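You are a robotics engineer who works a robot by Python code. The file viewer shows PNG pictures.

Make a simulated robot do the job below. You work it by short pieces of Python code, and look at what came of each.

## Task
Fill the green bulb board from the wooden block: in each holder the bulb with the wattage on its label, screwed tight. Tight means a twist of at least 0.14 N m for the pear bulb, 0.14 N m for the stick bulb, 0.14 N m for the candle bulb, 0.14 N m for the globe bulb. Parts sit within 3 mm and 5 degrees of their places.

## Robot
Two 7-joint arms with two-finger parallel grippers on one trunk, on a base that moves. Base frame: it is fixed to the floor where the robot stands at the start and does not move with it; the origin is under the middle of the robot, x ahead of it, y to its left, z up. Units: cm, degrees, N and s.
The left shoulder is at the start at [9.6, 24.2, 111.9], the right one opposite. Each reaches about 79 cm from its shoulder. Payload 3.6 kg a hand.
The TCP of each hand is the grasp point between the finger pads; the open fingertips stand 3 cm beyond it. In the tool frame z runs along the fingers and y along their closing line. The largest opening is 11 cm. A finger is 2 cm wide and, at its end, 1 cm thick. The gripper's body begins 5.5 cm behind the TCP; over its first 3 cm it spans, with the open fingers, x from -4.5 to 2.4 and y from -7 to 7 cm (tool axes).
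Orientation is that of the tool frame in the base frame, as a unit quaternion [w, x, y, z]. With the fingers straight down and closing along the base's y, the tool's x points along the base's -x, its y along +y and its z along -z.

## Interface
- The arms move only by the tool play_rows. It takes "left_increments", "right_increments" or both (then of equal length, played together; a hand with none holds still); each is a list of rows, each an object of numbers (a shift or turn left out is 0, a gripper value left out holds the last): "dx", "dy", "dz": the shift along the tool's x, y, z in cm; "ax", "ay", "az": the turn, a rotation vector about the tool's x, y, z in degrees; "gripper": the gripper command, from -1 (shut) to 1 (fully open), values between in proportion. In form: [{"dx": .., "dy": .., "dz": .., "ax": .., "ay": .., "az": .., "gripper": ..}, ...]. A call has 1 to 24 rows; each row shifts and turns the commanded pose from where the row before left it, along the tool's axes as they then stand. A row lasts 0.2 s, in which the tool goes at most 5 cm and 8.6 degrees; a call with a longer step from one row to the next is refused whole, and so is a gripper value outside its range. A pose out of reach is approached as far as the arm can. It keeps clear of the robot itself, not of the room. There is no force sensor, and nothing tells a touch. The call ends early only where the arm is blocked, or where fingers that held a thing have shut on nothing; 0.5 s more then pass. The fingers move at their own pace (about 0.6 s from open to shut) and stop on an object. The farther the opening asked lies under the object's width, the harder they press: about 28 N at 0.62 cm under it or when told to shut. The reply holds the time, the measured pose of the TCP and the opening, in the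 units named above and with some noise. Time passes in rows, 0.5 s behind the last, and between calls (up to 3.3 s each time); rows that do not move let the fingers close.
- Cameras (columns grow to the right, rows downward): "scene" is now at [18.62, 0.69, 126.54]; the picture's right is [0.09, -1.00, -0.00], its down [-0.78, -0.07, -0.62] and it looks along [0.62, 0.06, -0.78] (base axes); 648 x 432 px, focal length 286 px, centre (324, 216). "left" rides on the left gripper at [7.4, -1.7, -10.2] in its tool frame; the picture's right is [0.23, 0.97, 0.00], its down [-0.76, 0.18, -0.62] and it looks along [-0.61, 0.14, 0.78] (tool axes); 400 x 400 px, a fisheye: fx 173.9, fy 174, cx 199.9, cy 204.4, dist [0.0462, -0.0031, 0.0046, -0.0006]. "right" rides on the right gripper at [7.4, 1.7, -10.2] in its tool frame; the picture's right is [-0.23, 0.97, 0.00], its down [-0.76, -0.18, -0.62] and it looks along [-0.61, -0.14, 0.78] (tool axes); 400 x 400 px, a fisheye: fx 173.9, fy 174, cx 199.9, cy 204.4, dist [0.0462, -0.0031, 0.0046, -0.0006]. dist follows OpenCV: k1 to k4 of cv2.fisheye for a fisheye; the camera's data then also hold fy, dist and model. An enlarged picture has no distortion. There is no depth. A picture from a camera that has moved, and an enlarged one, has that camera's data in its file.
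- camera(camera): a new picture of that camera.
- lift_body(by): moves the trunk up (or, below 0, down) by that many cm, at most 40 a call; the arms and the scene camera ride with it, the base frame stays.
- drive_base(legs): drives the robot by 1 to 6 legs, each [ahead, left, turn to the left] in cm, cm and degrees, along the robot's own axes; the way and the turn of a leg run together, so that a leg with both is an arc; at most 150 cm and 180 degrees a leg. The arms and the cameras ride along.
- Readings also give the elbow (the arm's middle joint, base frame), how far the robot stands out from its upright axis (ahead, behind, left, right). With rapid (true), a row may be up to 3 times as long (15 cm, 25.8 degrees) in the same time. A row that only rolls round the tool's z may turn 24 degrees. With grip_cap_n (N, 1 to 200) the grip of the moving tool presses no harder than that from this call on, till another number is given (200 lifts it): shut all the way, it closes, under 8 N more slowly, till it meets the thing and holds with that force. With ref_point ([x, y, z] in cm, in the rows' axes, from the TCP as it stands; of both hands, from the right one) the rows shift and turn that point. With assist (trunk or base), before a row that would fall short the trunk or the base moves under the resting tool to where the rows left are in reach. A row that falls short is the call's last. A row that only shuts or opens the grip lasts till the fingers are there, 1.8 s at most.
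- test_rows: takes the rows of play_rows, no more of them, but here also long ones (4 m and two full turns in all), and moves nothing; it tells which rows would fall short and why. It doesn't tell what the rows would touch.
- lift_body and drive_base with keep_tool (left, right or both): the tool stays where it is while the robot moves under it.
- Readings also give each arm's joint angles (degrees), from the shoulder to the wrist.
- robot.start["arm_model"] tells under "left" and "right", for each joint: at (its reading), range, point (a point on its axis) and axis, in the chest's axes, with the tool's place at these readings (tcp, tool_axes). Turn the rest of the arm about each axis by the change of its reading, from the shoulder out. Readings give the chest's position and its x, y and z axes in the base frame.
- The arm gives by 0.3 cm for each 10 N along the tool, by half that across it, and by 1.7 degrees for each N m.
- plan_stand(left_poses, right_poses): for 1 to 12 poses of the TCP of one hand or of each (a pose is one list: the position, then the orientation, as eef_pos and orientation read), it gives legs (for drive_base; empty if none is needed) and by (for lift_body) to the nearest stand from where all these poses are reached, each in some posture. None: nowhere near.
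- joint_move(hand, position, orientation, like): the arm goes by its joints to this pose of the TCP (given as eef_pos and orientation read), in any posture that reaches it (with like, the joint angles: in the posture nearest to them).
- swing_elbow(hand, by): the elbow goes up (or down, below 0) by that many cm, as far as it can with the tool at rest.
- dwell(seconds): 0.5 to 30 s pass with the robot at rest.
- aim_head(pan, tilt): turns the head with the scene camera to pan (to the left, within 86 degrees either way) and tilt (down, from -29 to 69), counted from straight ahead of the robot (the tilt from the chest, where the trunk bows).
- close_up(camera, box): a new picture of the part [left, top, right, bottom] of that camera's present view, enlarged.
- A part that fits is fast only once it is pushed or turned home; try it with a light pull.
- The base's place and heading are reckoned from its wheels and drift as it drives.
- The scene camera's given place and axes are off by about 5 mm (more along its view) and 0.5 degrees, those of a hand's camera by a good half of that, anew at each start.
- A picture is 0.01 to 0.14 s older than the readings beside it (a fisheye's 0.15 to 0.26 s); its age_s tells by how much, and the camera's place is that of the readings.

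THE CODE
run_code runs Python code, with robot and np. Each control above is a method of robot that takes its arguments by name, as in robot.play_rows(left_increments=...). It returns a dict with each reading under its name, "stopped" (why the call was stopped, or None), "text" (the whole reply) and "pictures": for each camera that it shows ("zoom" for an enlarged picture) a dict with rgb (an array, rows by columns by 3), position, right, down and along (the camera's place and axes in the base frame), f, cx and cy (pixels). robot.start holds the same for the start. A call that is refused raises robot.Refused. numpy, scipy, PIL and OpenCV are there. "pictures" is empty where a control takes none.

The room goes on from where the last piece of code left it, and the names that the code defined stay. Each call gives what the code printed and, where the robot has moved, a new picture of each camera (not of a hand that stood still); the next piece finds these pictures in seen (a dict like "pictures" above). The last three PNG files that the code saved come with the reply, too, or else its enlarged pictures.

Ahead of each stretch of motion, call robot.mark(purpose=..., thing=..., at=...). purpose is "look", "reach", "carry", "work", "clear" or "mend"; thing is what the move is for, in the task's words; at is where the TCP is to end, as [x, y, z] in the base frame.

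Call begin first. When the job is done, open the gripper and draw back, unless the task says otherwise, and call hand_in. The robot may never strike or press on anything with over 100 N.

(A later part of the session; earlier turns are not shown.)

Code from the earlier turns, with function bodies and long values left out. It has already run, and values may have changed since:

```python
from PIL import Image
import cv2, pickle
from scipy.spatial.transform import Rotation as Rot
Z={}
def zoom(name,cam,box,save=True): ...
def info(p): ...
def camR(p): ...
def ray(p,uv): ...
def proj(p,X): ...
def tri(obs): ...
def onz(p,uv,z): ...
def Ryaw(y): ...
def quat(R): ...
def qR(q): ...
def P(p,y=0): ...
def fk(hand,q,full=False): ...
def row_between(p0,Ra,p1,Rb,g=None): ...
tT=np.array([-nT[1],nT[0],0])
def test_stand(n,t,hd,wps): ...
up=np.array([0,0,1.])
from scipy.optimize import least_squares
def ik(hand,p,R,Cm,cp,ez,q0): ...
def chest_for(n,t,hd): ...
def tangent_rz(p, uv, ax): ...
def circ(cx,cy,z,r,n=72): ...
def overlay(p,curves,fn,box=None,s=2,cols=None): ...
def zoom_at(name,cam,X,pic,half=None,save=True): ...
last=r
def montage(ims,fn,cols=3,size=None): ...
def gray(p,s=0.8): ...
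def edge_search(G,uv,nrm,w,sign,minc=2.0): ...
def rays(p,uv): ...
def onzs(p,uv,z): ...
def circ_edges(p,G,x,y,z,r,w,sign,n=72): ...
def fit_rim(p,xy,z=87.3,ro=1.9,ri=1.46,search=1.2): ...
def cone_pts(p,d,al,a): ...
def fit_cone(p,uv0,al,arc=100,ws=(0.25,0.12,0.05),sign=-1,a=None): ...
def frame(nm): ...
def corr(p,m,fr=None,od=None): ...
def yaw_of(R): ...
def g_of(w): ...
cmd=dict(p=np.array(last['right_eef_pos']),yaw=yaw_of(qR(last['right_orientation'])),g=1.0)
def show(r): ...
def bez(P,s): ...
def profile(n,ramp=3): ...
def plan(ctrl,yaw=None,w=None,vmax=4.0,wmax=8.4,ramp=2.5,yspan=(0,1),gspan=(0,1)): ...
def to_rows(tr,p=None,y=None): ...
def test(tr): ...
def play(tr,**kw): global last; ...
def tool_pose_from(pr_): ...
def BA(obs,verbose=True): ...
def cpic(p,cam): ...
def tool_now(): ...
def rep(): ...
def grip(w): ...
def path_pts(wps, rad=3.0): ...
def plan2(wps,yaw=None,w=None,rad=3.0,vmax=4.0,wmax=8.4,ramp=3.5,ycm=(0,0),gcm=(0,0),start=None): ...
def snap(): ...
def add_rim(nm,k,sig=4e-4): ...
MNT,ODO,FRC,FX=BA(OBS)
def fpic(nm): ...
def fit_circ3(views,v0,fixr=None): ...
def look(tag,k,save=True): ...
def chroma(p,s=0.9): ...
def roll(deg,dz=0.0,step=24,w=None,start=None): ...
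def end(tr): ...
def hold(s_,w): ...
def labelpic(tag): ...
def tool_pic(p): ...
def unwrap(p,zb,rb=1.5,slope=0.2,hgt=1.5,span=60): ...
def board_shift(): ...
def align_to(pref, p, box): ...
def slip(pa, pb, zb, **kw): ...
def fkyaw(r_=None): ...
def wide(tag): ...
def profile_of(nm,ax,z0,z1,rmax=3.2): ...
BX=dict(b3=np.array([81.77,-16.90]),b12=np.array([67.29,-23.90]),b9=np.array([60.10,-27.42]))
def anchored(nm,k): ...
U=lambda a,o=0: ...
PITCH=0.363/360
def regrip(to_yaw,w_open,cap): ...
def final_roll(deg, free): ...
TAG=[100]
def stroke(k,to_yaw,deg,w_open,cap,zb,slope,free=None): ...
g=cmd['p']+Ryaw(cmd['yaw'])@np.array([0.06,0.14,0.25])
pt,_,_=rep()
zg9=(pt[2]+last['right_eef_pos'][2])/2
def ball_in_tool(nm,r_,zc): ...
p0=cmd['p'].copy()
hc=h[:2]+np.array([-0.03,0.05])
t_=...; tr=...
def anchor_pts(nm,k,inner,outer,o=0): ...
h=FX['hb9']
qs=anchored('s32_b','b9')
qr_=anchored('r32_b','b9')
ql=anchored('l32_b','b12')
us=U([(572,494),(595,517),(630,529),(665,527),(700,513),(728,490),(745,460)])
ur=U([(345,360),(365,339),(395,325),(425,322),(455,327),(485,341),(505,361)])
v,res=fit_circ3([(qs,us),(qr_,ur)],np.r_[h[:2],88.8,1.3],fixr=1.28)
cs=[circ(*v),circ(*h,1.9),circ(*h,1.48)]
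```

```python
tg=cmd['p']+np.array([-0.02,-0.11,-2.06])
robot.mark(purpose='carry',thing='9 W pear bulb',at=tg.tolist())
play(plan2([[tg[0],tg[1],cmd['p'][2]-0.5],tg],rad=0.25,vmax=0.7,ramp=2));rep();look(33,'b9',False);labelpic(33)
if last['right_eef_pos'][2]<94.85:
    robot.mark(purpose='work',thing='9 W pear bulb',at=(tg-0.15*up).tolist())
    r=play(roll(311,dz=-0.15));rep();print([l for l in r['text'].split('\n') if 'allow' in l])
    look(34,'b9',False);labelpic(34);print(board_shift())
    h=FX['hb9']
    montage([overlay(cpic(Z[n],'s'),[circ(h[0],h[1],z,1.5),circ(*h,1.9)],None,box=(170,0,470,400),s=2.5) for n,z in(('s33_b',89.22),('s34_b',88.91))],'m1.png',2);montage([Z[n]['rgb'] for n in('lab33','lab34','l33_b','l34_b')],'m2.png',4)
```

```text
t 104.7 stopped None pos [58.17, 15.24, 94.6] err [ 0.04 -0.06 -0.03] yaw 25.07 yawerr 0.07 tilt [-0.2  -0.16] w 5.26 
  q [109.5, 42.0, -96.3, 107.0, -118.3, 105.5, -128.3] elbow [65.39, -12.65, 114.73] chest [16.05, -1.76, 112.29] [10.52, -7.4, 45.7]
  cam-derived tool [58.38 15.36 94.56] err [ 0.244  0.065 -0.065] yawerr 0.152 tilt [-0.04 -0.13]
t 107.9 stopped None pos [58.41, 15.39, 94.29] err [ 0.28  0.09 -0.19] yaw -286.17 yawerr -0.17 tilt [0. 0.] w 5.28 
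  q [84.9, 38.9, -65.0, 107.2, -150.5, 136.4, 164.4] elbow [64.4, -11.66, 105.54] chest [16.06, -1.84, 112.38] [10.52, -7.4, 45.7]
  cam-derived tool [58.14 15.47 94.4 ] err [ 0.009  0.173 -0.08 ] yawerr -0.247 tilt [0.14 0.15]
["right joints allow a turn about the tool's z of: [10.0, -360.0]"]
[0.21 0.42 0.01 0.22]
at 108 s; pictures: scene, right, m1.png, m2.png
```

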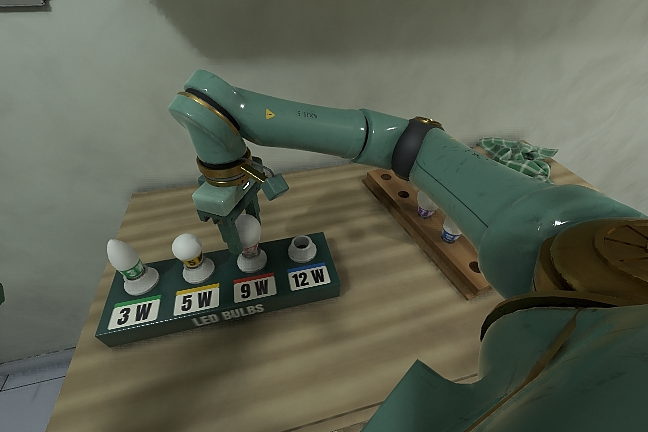

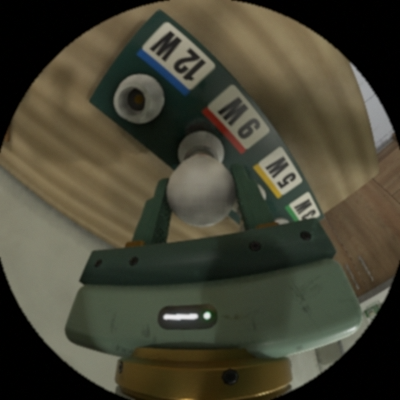

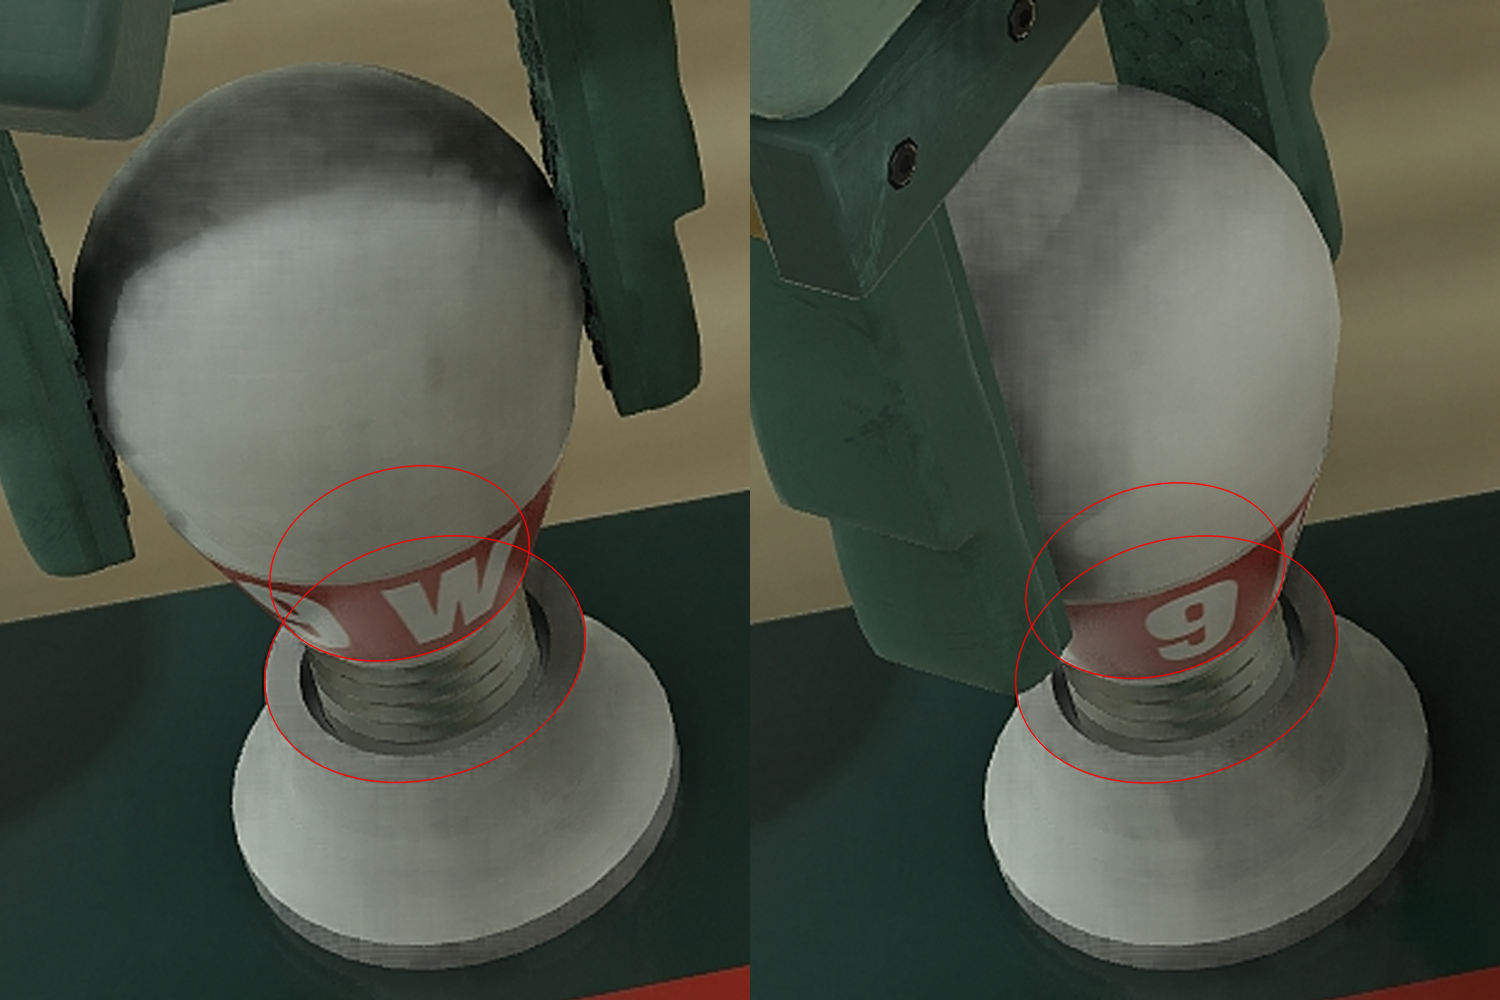

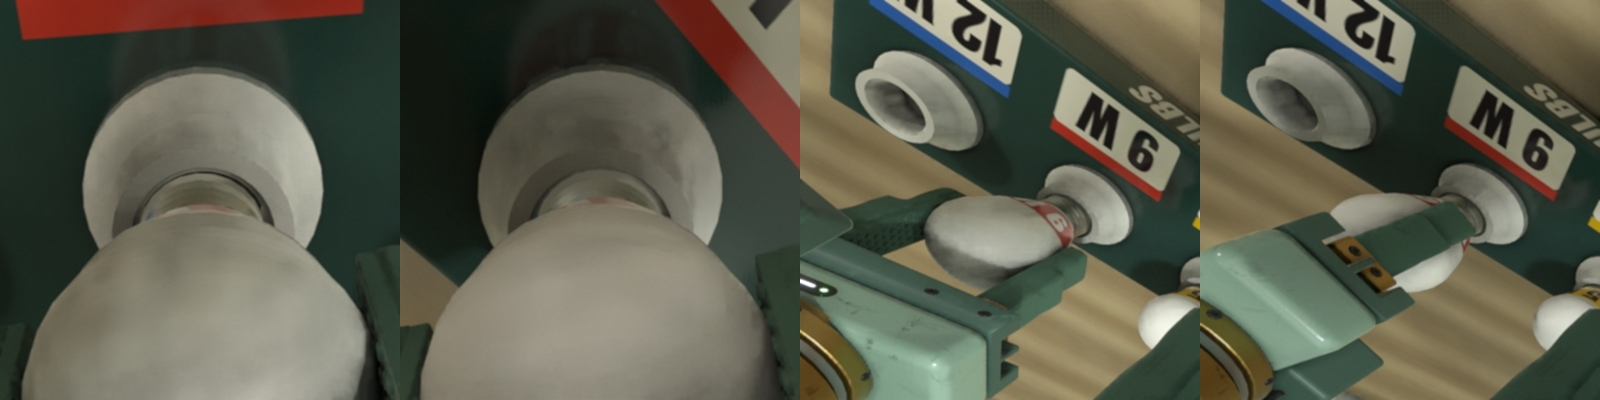

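```python
def stroke(k,to_yaw,deg,w_open,cap,turned,free=None):
    h=FX['h'+k]
    def pic(t,a):
        look(t,k,False);return overlay(cpic(Z['s%d_b'%t],'s'),[circ(h[0],h[1],89.22-a*PITCH,1.5)[20:62],circ(*h,1.9)],None,box=(200,100,460,400),s=2)
    regrip(to_yaw,w_open,cap);TAG[0]+=2;t=TAG[0];a=pic(t,turned);labelpic(t)
    play(roll(deg,dz=-deg*PITCH) if free is None else final_roll(deg,free));rep();b_=pic(t+1,turned+(free or deg));labelpic(t+1)
    print('fkyaw',fkyaw(),'board',board_shift())
    return a,b_
robot.mark(purpose='work',thing='9 W pear bulb',at=(cmd['p']-0.78*up).tolist())
A_=[];B_=[];turned=311
for deg,free in((290,None),(290,None),(215,189)):
    a,b_=stroke('b9',42,deg,6.6,10,turned,free);A_.append(a);B_.append(b_);turned+=deg
    if fkyaw()>0.35:break
montage(A_+B_,'m1.png',len(A_))
```

```text
t 113.2 stopped None pos [58.17, 15.23, 94.34] err [ 0.04 -0.07 -0.14] yaw 42.09 yawerr 0.09 tilt [-0.21 -0.08] w 5.31 
  q [118.3, 40.6, -107.8, 107.3, -109.0, 95.6, -141.5] elbow [64.78, -12.41, 118.01] chest [16.01, -1.83, 112.38] [10.52, -7.4, 45.7]
t 116.6 stopped None pos [58.23, 15.28, 94.09] err [ 0.1  -0.02 -0.09] yaw -248.08 yawerr -0.08 tilt [0.06 0.09] w 5.26 
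  q [91.1, 40.8, -73.4, 107.2, -140.2, 126.5, 133.5] elbow [65.19, -12.35, 107.95] chest [16.04, -1.85, 112.39] [10.52, -7.4, 45.7]
  cam-derived tool [58.28 15.52 94.13] err [ 0.145  0.226 -0.051] yawerr -0.189 tilt [0.08 0.12]
fkyaw -0.11 board [0.3  0.29 0.02 0.17]
t 121.7 stopped None pos [58.17, 15.3, 94.16] err [ 0.04  0.   -0.02] yaw 42.09 yawerr 0.09 tilt [0. 0.] w 5.37 
  q [118.6, 40.3, -108.7, 107.3, -108.7, 94.5, -141.0] elbow [64.89, -12.43, 118.34] chest [16.04, -1.88, 112.38] [10.52, -7.41, 45.7]
t 124.9 stopped None pos [58.35, 15.37, 93.91] err [0.22 0.07 0.02] yaw -248.24 yawerr -0.24 tilt [ 0.09 -0.06] w 5.37 
  q [91.6, 41.0, -74.5, 107.4, -139.4, 125.2, 134.7] elbow [65.3, -12.48, 107.98] chest [16.07, -1.83, 112.38] [10.52, -7.4, 45.7]
  cam-derived tool [58.15 15.48 93.93] err [0.021 0.186 0.033] yawerr -0.335 tilt [ 0.18 -0.01]
fkyaw -0.35 board [0.29 0.38 0.05 0.22]
t 130.1 stopped None pos [58.14, 15.23, 93.83] err [ 0.01 -0.07 -0.06] yaw 41.84 yawerr -0.16 tilt [-0.04  0.11] w 5.27 
  q [118.6, 40.5, -109.1, 107.6, -108.6, 93.7, -140.4] elbow [64.96, -12.36, 118.24] chest [16.05, -1.83, 112.38] [10.52, -7.4, 45.7]
t 133.4 stopped None pos [58.08, 15.27, 93.75] err [-0.05 -0.03  0.05] yaw -172.78 yawerr 0.22 tilt [-0.24  0.21] w 5.26 
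  q [100.2, 42.3, -85.8, 107.6, -127.9, 113.7, 66.0] elbow [65.54, -13.0, 111.14] chest [16.01, -1.8, 112.16] [10.52, -7.4, 45.7]
  cam-derived tool [57.9  15.55 93.78] err [-0.229  0.257  0.076] yawerr 0.219 tilt [-0.33  0.23]
fkyaw 0.32 board [0.44 0.03 0.23 0.15]
at 133 s; pictures: scene, right, m1.png
```

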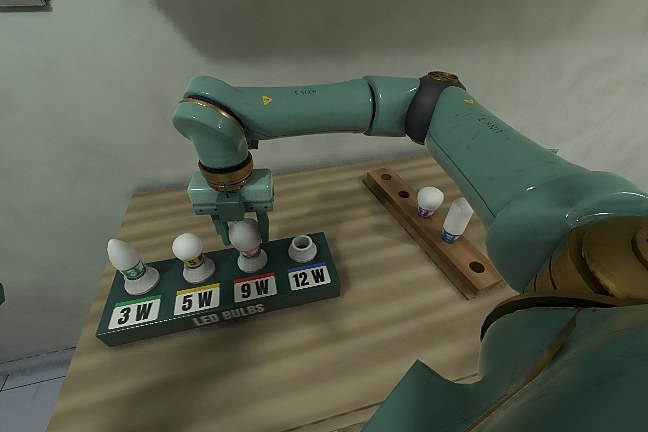

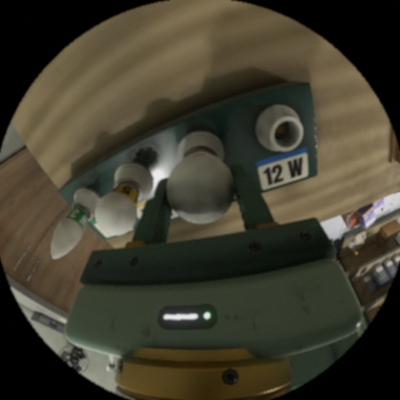

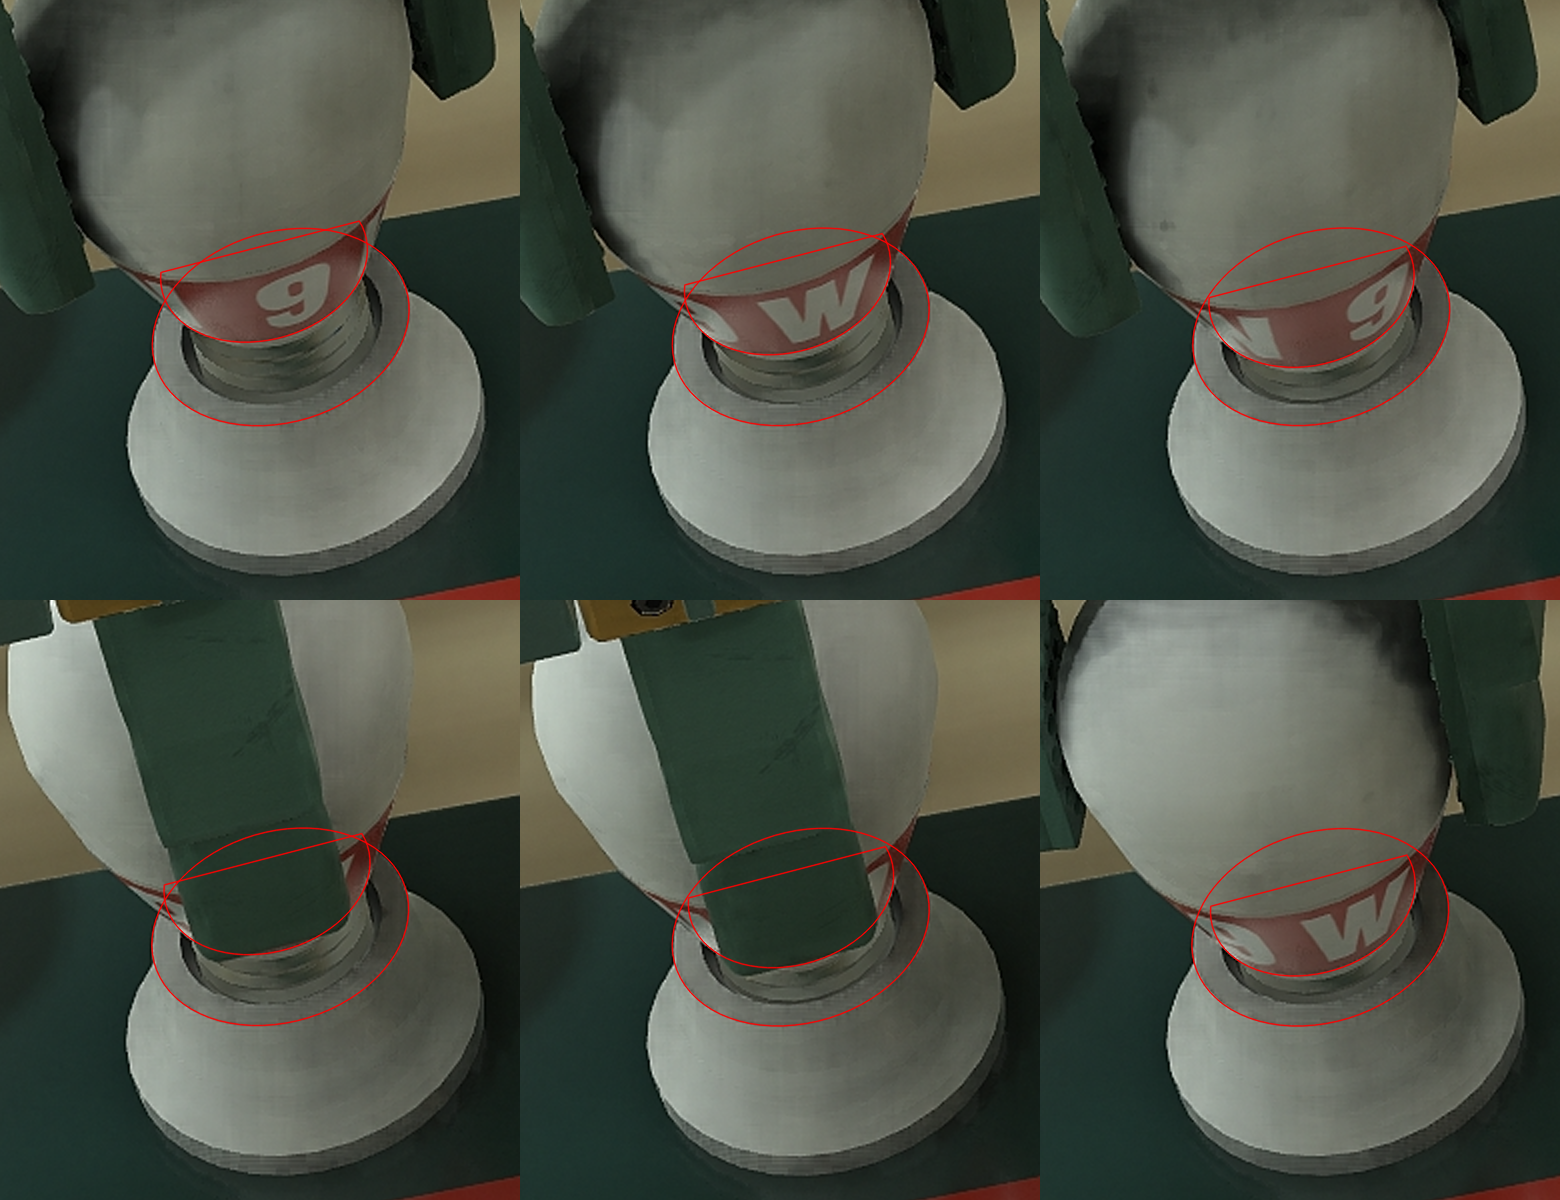

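```python
robot.mark(purpose='work',thing='9 W pear bulb',at=cmd['p'].tolist())
t0=TAG[0]+1
tr=grip(0);tr+=roll(18,step=6,start=end(tr))
play(tr,grip_cap_n=13);rep();print(fkyaw(),board_shift())
look(40,'b9',False)
montage([overlay(n,[],None,box=(200,100,460,400),s=2.5) for n in('s%d_b'%t0,'s40_b')],'m1.png',2)
```

```text
t 135.2 stopped None pos [58.22, 15.39, 93.69] err [ 0.09  0.09 -0.01] yaw -190.55 yawerr 0.45 tilt [0.01 0.11] w 5.31 
  q [98.3, 41.9, -83.5, 107.3, -130.4, 116.2, 82.6] elbow [65.57, -12.37, 110.62] chest [15.99, -1.85, 112.17] [10.52, -7.4, 45.7]
  cam-derived tool [57.88 15.52 93.81] err [-0.253  0.223  0.113] yawerr 0.302 tilt [-0.06 -0.06]
0.31 [0.4  0.13 0.01 0.09]
at 135 s; pictures: scene, right, m1.png
```

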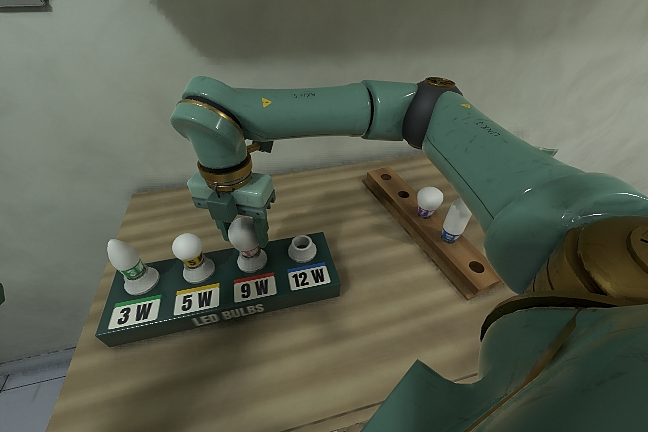

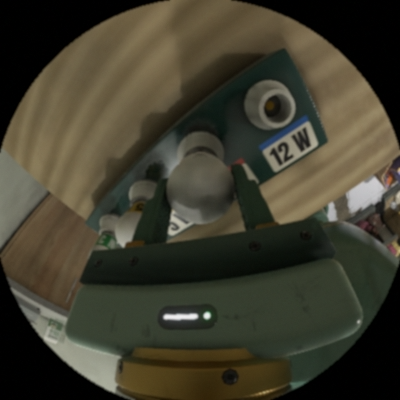

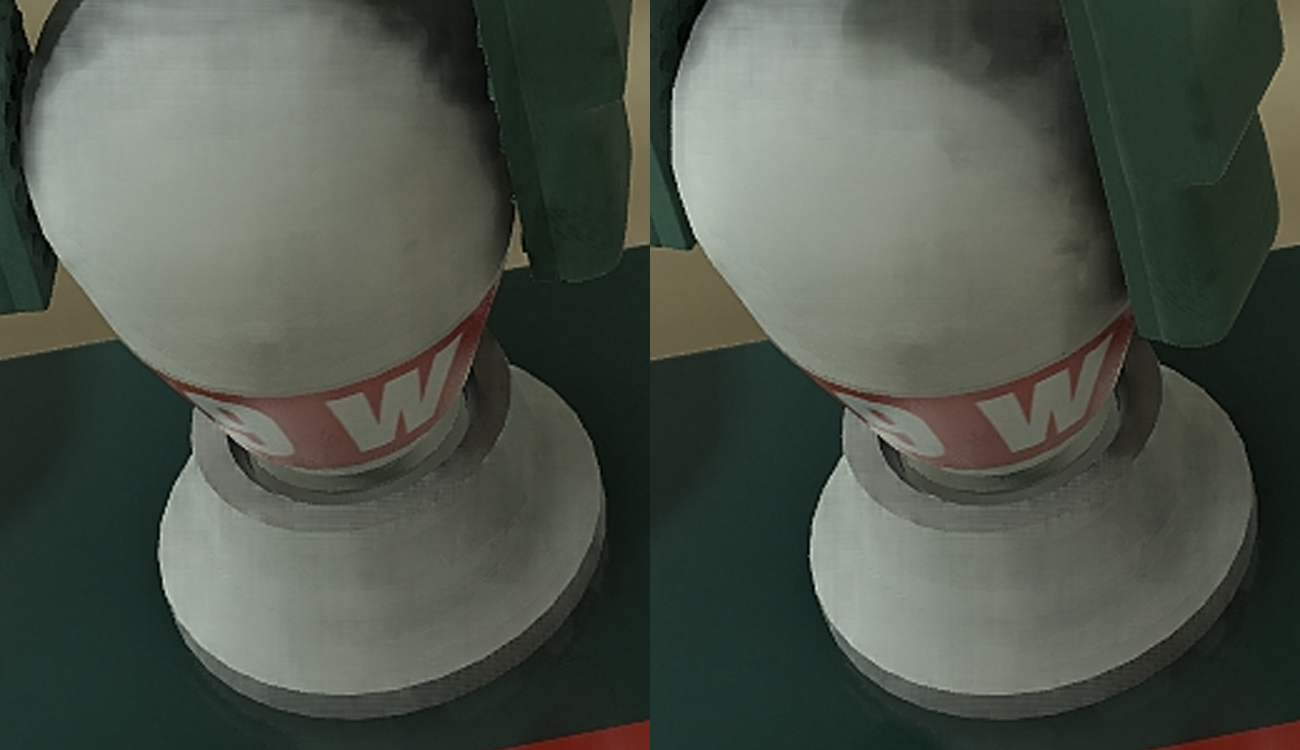

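```python
def springback(pa,pb):
    # turn of the hand camera about the tool's z between two pictures, from the flow of the room
    a,b_=[cv2.cvtColor(p['rgb'],cv2.COLOR_RGB2GRAY) for p in(pa,pb)]
    m=np.zeros_like(a);cv2.circle(m,(200,204),195,255,-1);m[205:]=0;m[135:,115:295]=0
    p0_=cv2.goodFeaturesToTrack(a,150,0.02,5,mask=m);p1_,s_,e_=cv2.calcOpticalFlowPyrLK(a,b_,p0_,None,winSize=(13,13),maxLevel=1)
    q=tool_pic(pa);A=np.array([ray(q,u)[1] for u in p0_[s_[:,0]>0,0]]);B2=np.array([ray(q,u)[1] for u in p1_[s_[:,0]>0,0]])
    s=least_squares(lambda v:(Rot.from_rotvec(v,degrees=True).apply(B2)-A).ravel()*174,np.zeros(3),loss='soft_l1',f_scale=0.1)
    return s.x.round(2),len(A)
p0=cmd['p'].copy();g=np.r_[BX['b12'],90.5]
pa=robot.camera(camera='right')['pictures']['right']
robot.mark(purpose='clear',thing='9 W pear bulb',at=p0.tolist())
play(grip(6.9));_,_,dy=rep();fy=fkyaw();pb=robot.camera(camera='right')['pictures']['right'];sb=springback(pa,pb);print(fy,sb)
tr=plan2([[p0[0],p0[1],101.0],[g[0],g[1],101],g],yaw=-116,w=6.0,rad=[2.2,3],ycm=(3,9),gcm=(10,20),ramp=4)
t_=test(tr);print(len(tr),t_)
if t_=='every row is in reach' and (dy+fy)/2<0.1:
    robot.mark(purpose='reach',thing='12 W stick bulb',at=g.tolist())
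    play(tr);rep()
    P50=snap();zoom_at('s50_b','scene',g,P50['scene'],save=False);zoom('r50_b','right',[140,130,260,250],False)
    prof12=[(82.83,1.45),(83.65,1.48),(86.2,1.97),(89,1.98),(91.73,1.98),(92.8,1.67),(93.3,1.2)]
    overlay(tool_pic(Z['r50_b']),[circ(0,0,last['right_eef_pos'][2]+0.15-z,r_) for z,r_ in prof12],'m1.png');overlay('s50_b',[],'m2.png')
```

```text
t 136.1 stopped None pos [58.07, 15.19, 93.69] err [-0.06 -0.11 -0.01] yaw -191.25 yawerr -0.25 tilt [-0.11  0.01] w 6.9 
  q [98.2, 42.0, -83.4, 107.5, -130.5, 116.3, 83.1] elbow [65.55, -12.73, 110.13] chest [16.09, -1.92, 112.32] [10.52, -7.41, 45.7]
  cam-derived tool [58.01 15.28 93.87] err [-0.124 -0.014  0.168] yawerr -0.074 tilt [-0.06  0.04]
-0.16 (array([-0.6 ,  0.28,  0.82]), 45)
18 every row is in reach
t 140.1 stopped None pos [67.38, -23.99, 90.6] err [ 0.09 -0.09  0.1 ] yaw -115.83 yawerr 0.17 tilt [-0.12  0.19] w 5.9 
  q [115.1, 116.1, -102.5, 123.7, -131.9, 112.8, -47.4] elbow [48.02, -45.63, 108.62] chest [16.08, -1.89, 112.17] [10.52, -7.4, 45.7]
  cam-derived tool [ 67.37 -24.05  90.62] err [ 0.078 -0.152  0.116] yawerr 0.258 tilt [-0.2   0.19]
at 140 s; pictures: scene, right, m1.png, m2.png
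```

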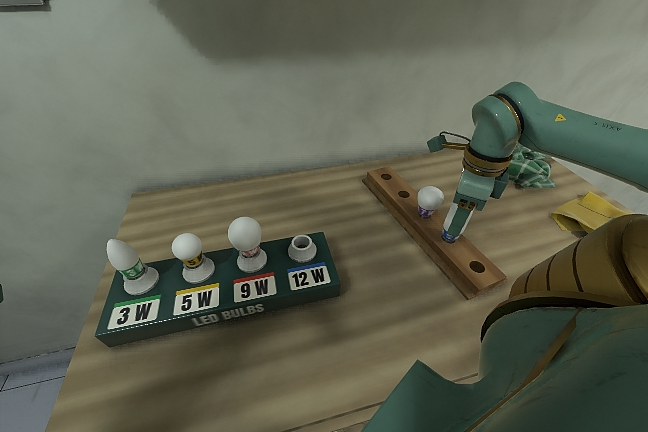

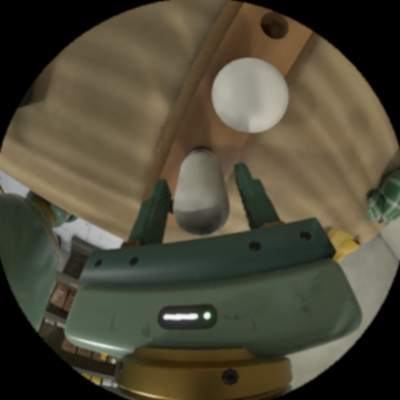

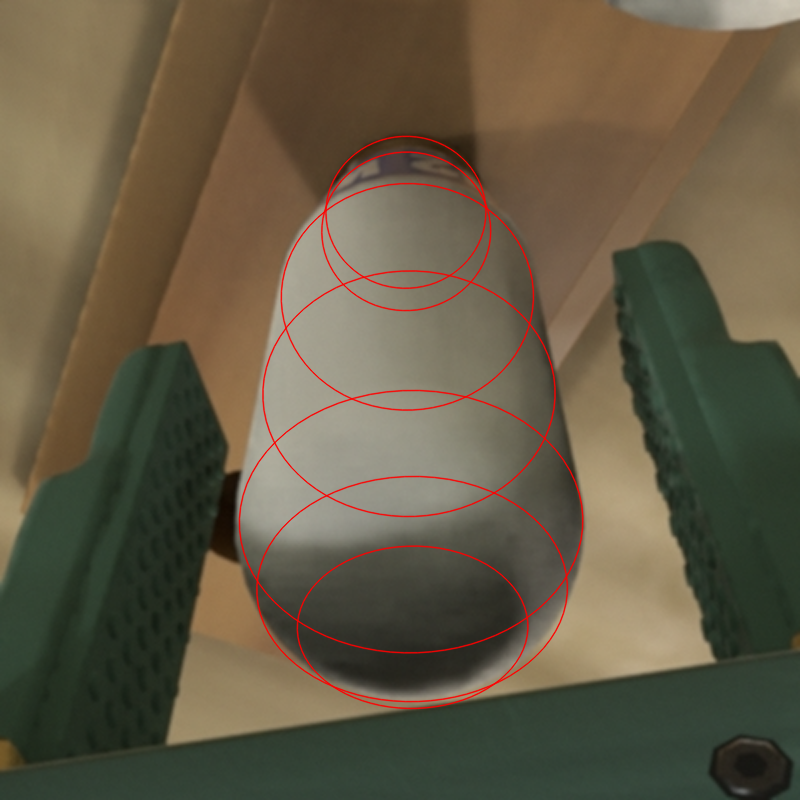

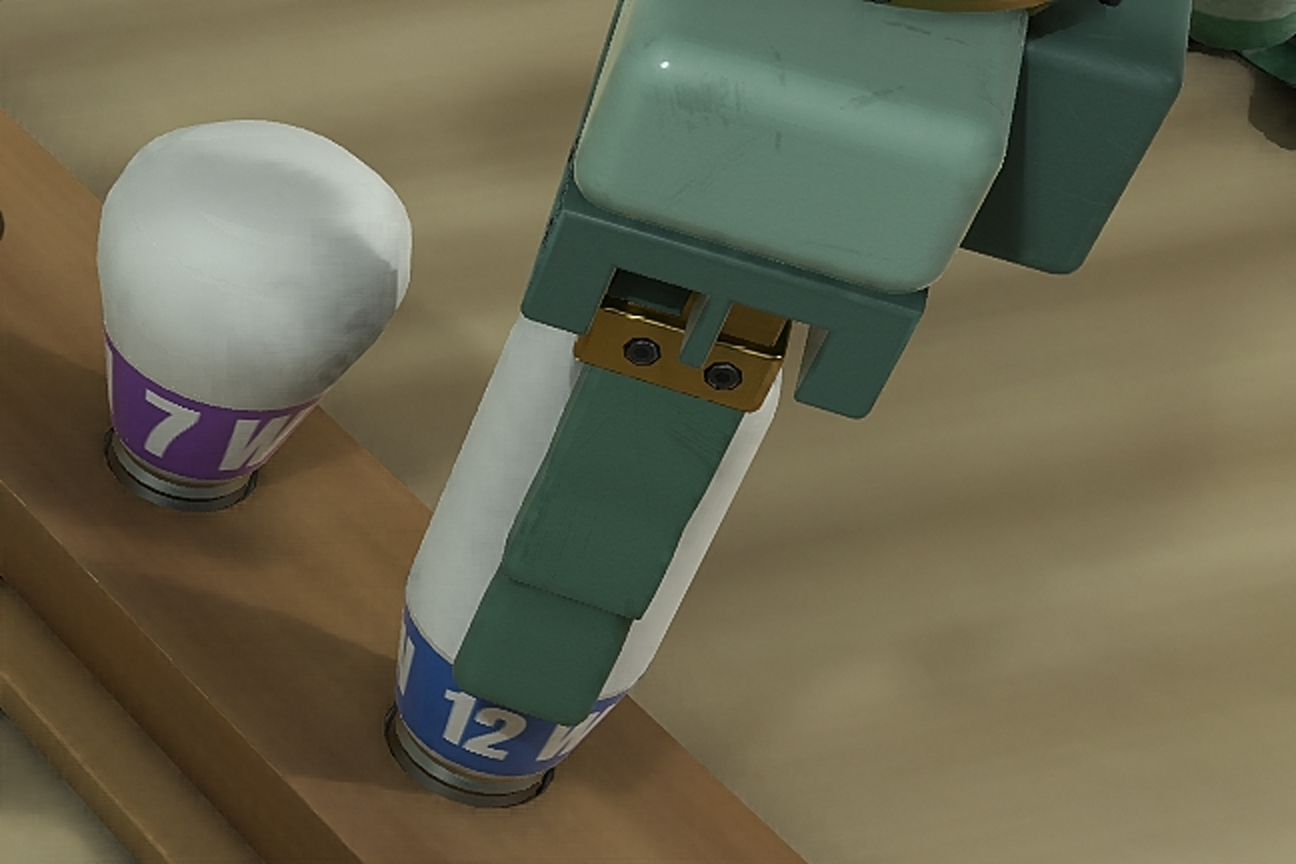

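```python
robot.mark(purpose='reach',thing='12 W stick bulb',at=cmd['p'].tolist())
play(grip(0),grip_cap_n=10);pt,_,_=rep()
zg12=(pt[2]+last['right_eef_pos'][2])/2;zoom('r51_b','right',[140,130,260,250],False)
assert 3.6<last['right_grip_width']<4.1
h=FX['hb12'];p0=cmd['p'].copy();hc=h[:2]+np.array([-0.05,-0.03])
for yw in (20,10,0):
    tr=plan2([p0+6*up,[hc[0],hc[1],100.8],[hc[0],hc[1],zg12+5.5+2.0]],yaw=yw,rad=[3,2.2],ycm=(3.0,0.3),wmax=8.55)
    t_=test(tr);t2=robot.test_rows(right_increments=to_rows(tr[2::3]+[tr[-1],(np.r_[hc,95.5],yw,None),(np.r_[hc,95.5],-140,None),(np.r_[hc,95.5],-290,None)]))['text'];print(yw,len(tr),t_,'|',t2)
    if t_=='every row is in reach' and len(tr)<=24:break
if t_=='every row is in reach':
    robot.mark(purpose='carry',thing='12 W stick bulb',at=[float(hc[0]),float(hc[1]),float(zg12+5.4)])
    r=play(tr);rep();print([l for l in r['text'].split('\n') if 'allow' in l])
    P52=look(52,'b12');zoom('r52_c','right',[140,130,260,250],False)
    montage([overlay(tool_pic(Z[n]),[circ(0,0,zg12-z,r_) for z,r_ in [(81.5,1.28)]+prof12[1:]],None) for n in('r51_b','r52_c')],'m3.png',2)
```

```text
t 142.2 stopped None pos [67.42, -23.96, 90.63] err [ 0.13 -0.06  0.13] yaw -115.83 yawerr 0.17 tilt [-0.28  0.23] w 3.81 
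  q [114.8, 115.8, -102.3, 123.5, -131.7, 112.8, -47.4] elbow [48.01, -45.6, 108.98] chest [16.07, -1.89, 112.17] [10.52, -7.4, 45.7]
  cam-derived tool [ 67.3  -24.02  90.6 ] err [ 0.009 -0.12   0.096] yawerr 0.133 tilt [-0.4  -0.02]
20 21 every row is in reach | every row is in reach
t 146.8 stopped None pos [60.89, 6.26, 98.29] err [0.1  0.04 0.18] yaw 19.92 yawerr -0.08 tilt [-0.09 -0.13] w 3.85 
  q [110.6, 59.5, -89.5, 118.5, -121.4, 116.5, -134.1] elbow [65.57, -22.35, 114.48] chest [15.95, -1.82, 112.17] [10.52, -7.4, 45.7]
  cam-derived tool [60.9   6.29 98.29] err [0.104 0.065 0.178] yawerr -0.053 tilt [-0.04 -0.25]
["right joints allow a turn about the tool's z of: [330.0, -40.0]"]
at 147 s; pictures: scene, right, m1.png, m2.png, m3.png
```

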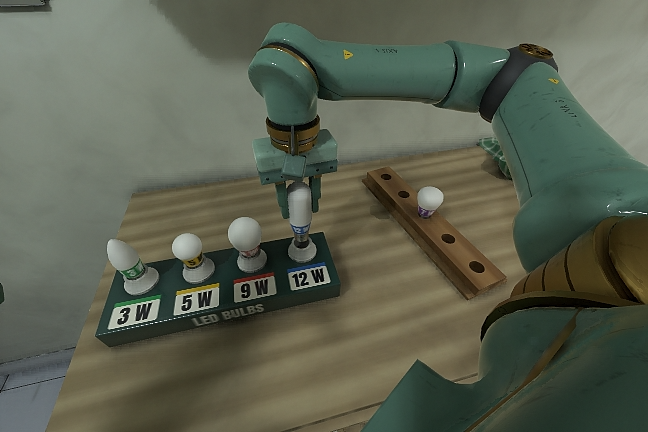

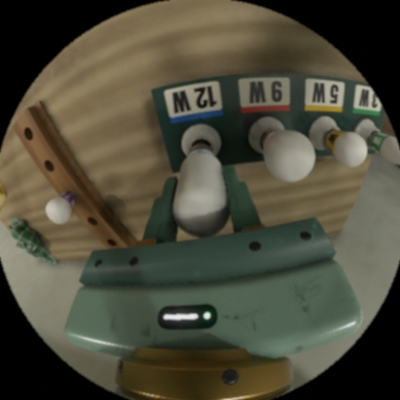

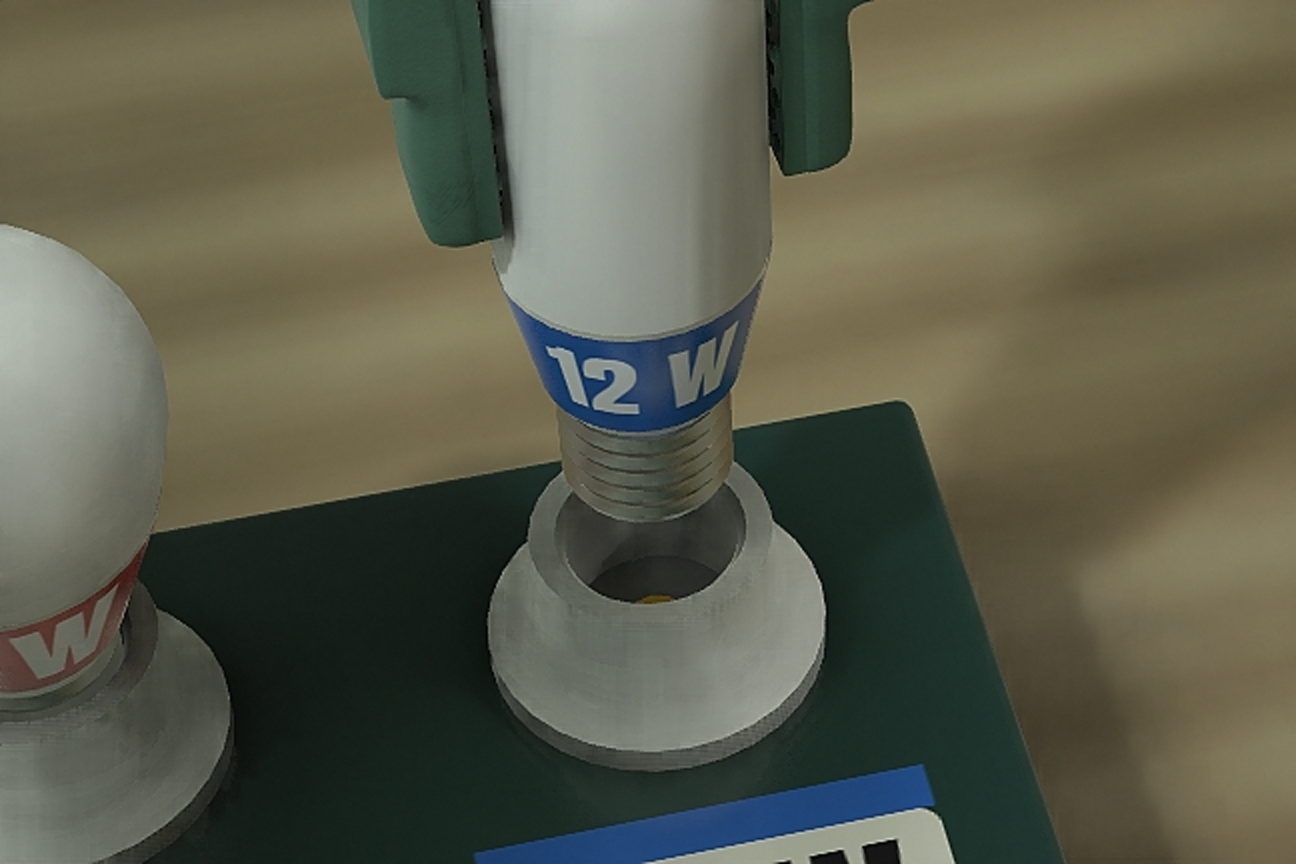

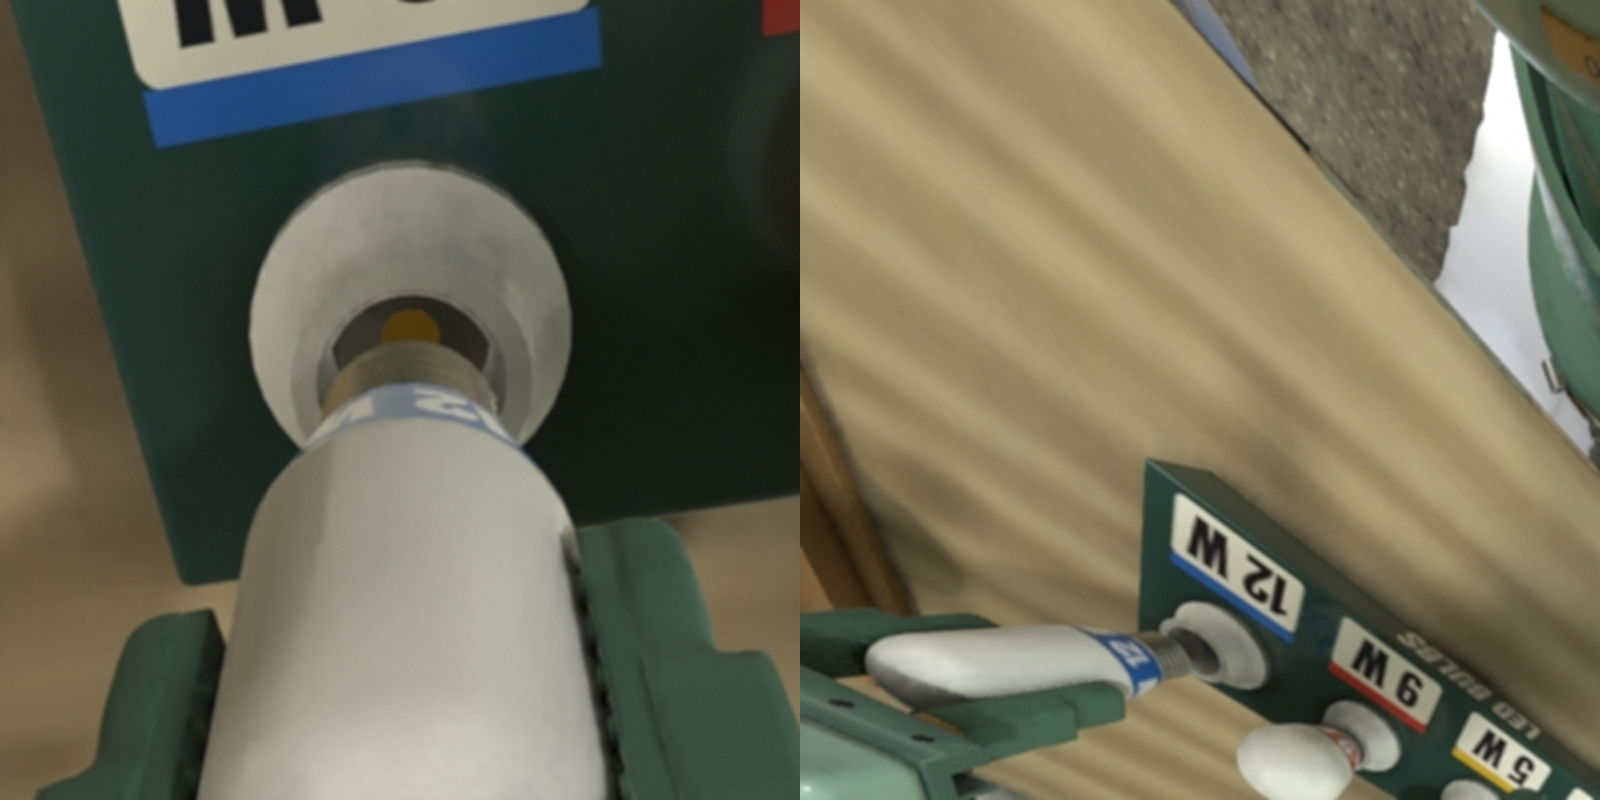

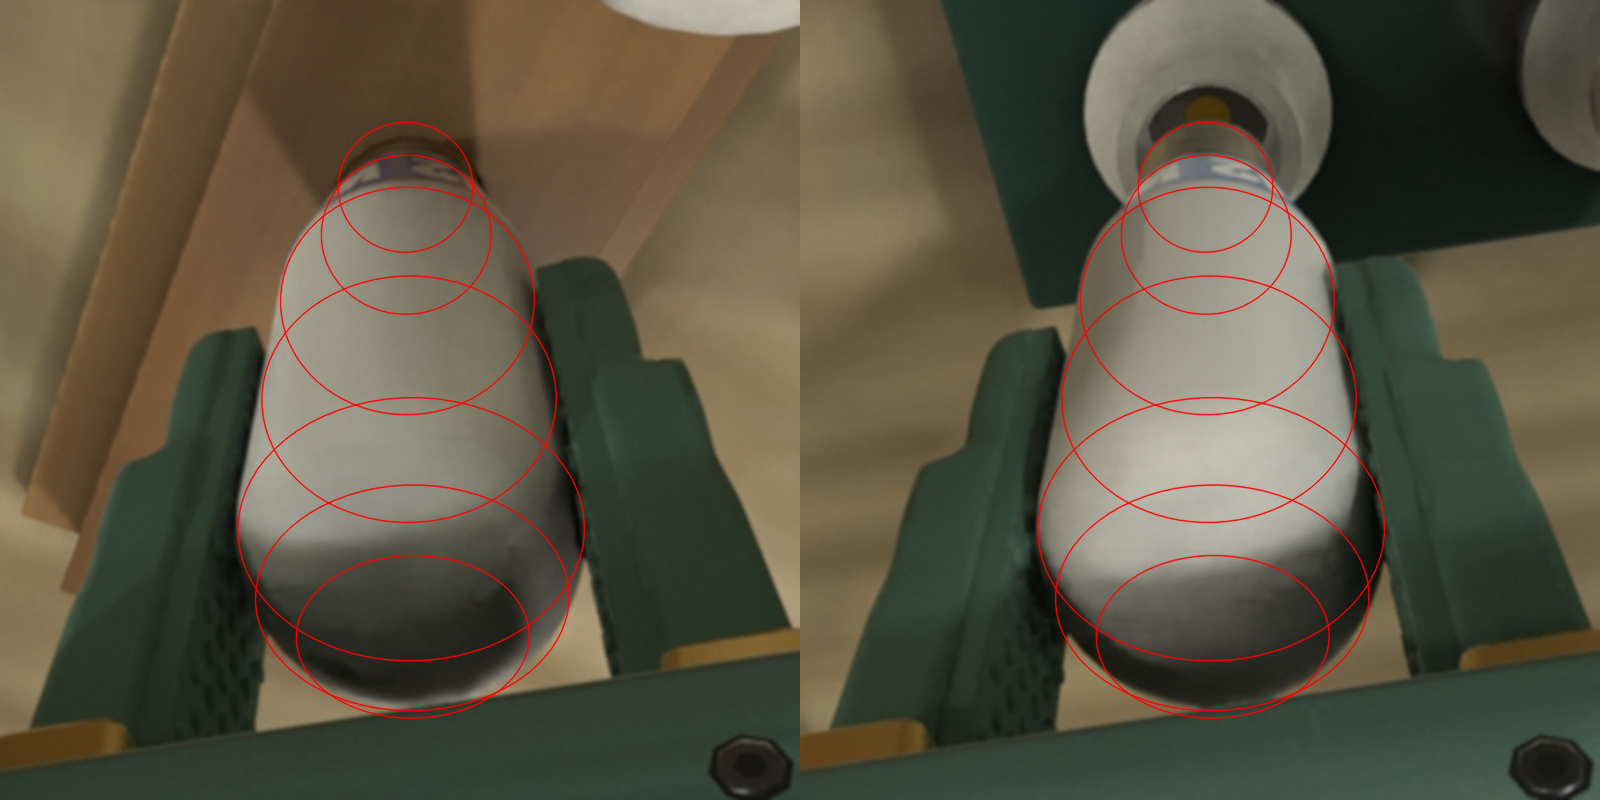

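```python
h=FX['hb12'];qs=anchored('s52_b','b12')
us=U([(566,478),(585,503),(615,517),(650,522),(685,514),(713,497),(731,468)]);zc=81.5+last['right_eef_pos'][2]-zg12
X=onzs(qs,us,zc)[:,:2];off=least_squares(lambda v:np.linalg.norm(X-v,axis=1)-1.28,h[:2]).x-h[:2];print(zc,'scene offset',off)
qt=tool_pic(Z['r52_b']);ct=onz(qt,U([(411,337)])[0],last['right_eef_pos'][2]+0.1-85.25);off2=-(Ryaw(cmd['yaw'])@ct)[:2];print('hand offset',off2)
o=(off+off2)/2
assert np.linalg.norm(o)<0.25 and np.linalg.norm(off-off2)<0.2
tg=cmd['p']+np.r_[-o,-(zc-87.03)-0.17];print(tg)
robot.mark(purpose='carry',thing='12 W stick bulb',at=tg.tolist())
play(plan2([[tg[0],tg[1],cmd['p'][2]-0.5],tg],rad=0.25,vmax=0.7,ramp=2));rep();look(53,'b12',False);labelpic(53)
if last['right_eef_pos'][2]<zg12+5.7:
    robot.mark(purpose='work',thing='12 W stick bulb',at=(tg-0.15*up).tolist())
    r=play(roll(310,dz=-0.15));rep();print([l for l in r['text'].split('\n') if 'allow' in l])
    look(54,'b12',False);labelpic(54);print(board_shift())
    montage([overlay(cpic(Z[n],'s'),[circ(h[0],h[1],z,1.5),circ(*h,1.9)],None,box=(170,0,470,400),s=2.5) for n,z in(('s53_b',89.22),('s54_b',88.91))],'m1.png',2);montage([Z[n]['rgb'] for n in('lab53','lab54')],'m2.png',2)
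```

```text
s52_b rim off [-0.01   0.003] [1.892 1.488] 32 46
89.17710981590628 scene offset [-0.058 -0.064]
hand offset [-0.006 -0.094]
[60.826  6.302 95.796]
t 148.5 stopped None pos [60.96, 6.23, 96.01] err [ 0.13 -0.07  0.21] yaw 19.92 yawerr -0.08 tilt [0. 0.] w 3.84 
  q [107.5, 59.7, -90.0, 119.1, -122.7, 113.3, -132.0] elbow [65.61, -22.35, 113.85] chest [16.07, -1.99, 112.11] [10.52, -7.41, 45.7]
  cam-derived tool [60.93  6.24 96.16] err [ 0.099 -0.067  0.363] yawerr -0.125 tilt [0.06 0.07]
t 151.8 stopped None pos [60.9, 6.23, 95.67] err [ 0.07 -0.07  0.02] yaw -289.95 yawerr 0.05 tilt [ 0.07 -0.09] w 3.84 
  q [79.2, 55.0, -56.2, 119.1, -148.8, 140.2, 160.9] elbow [65.12, -20.81, 105.68] chest [15.9, -1.9, 112.29] [10.52, -7.41, 45.7]
  cam-derived tool [60.72  6.41 95.72] err [-0.109  0.104  0.076] yawerr 0.065 tilt [ 0.18 -0.01]
["right joints allow a turn about the tool's z of: [20.0, -350.0]"]
[ 0.03  0.38 -0.32  0.4 ]
at 152 s; pictures: scene, right, m1.png, m2.png
```

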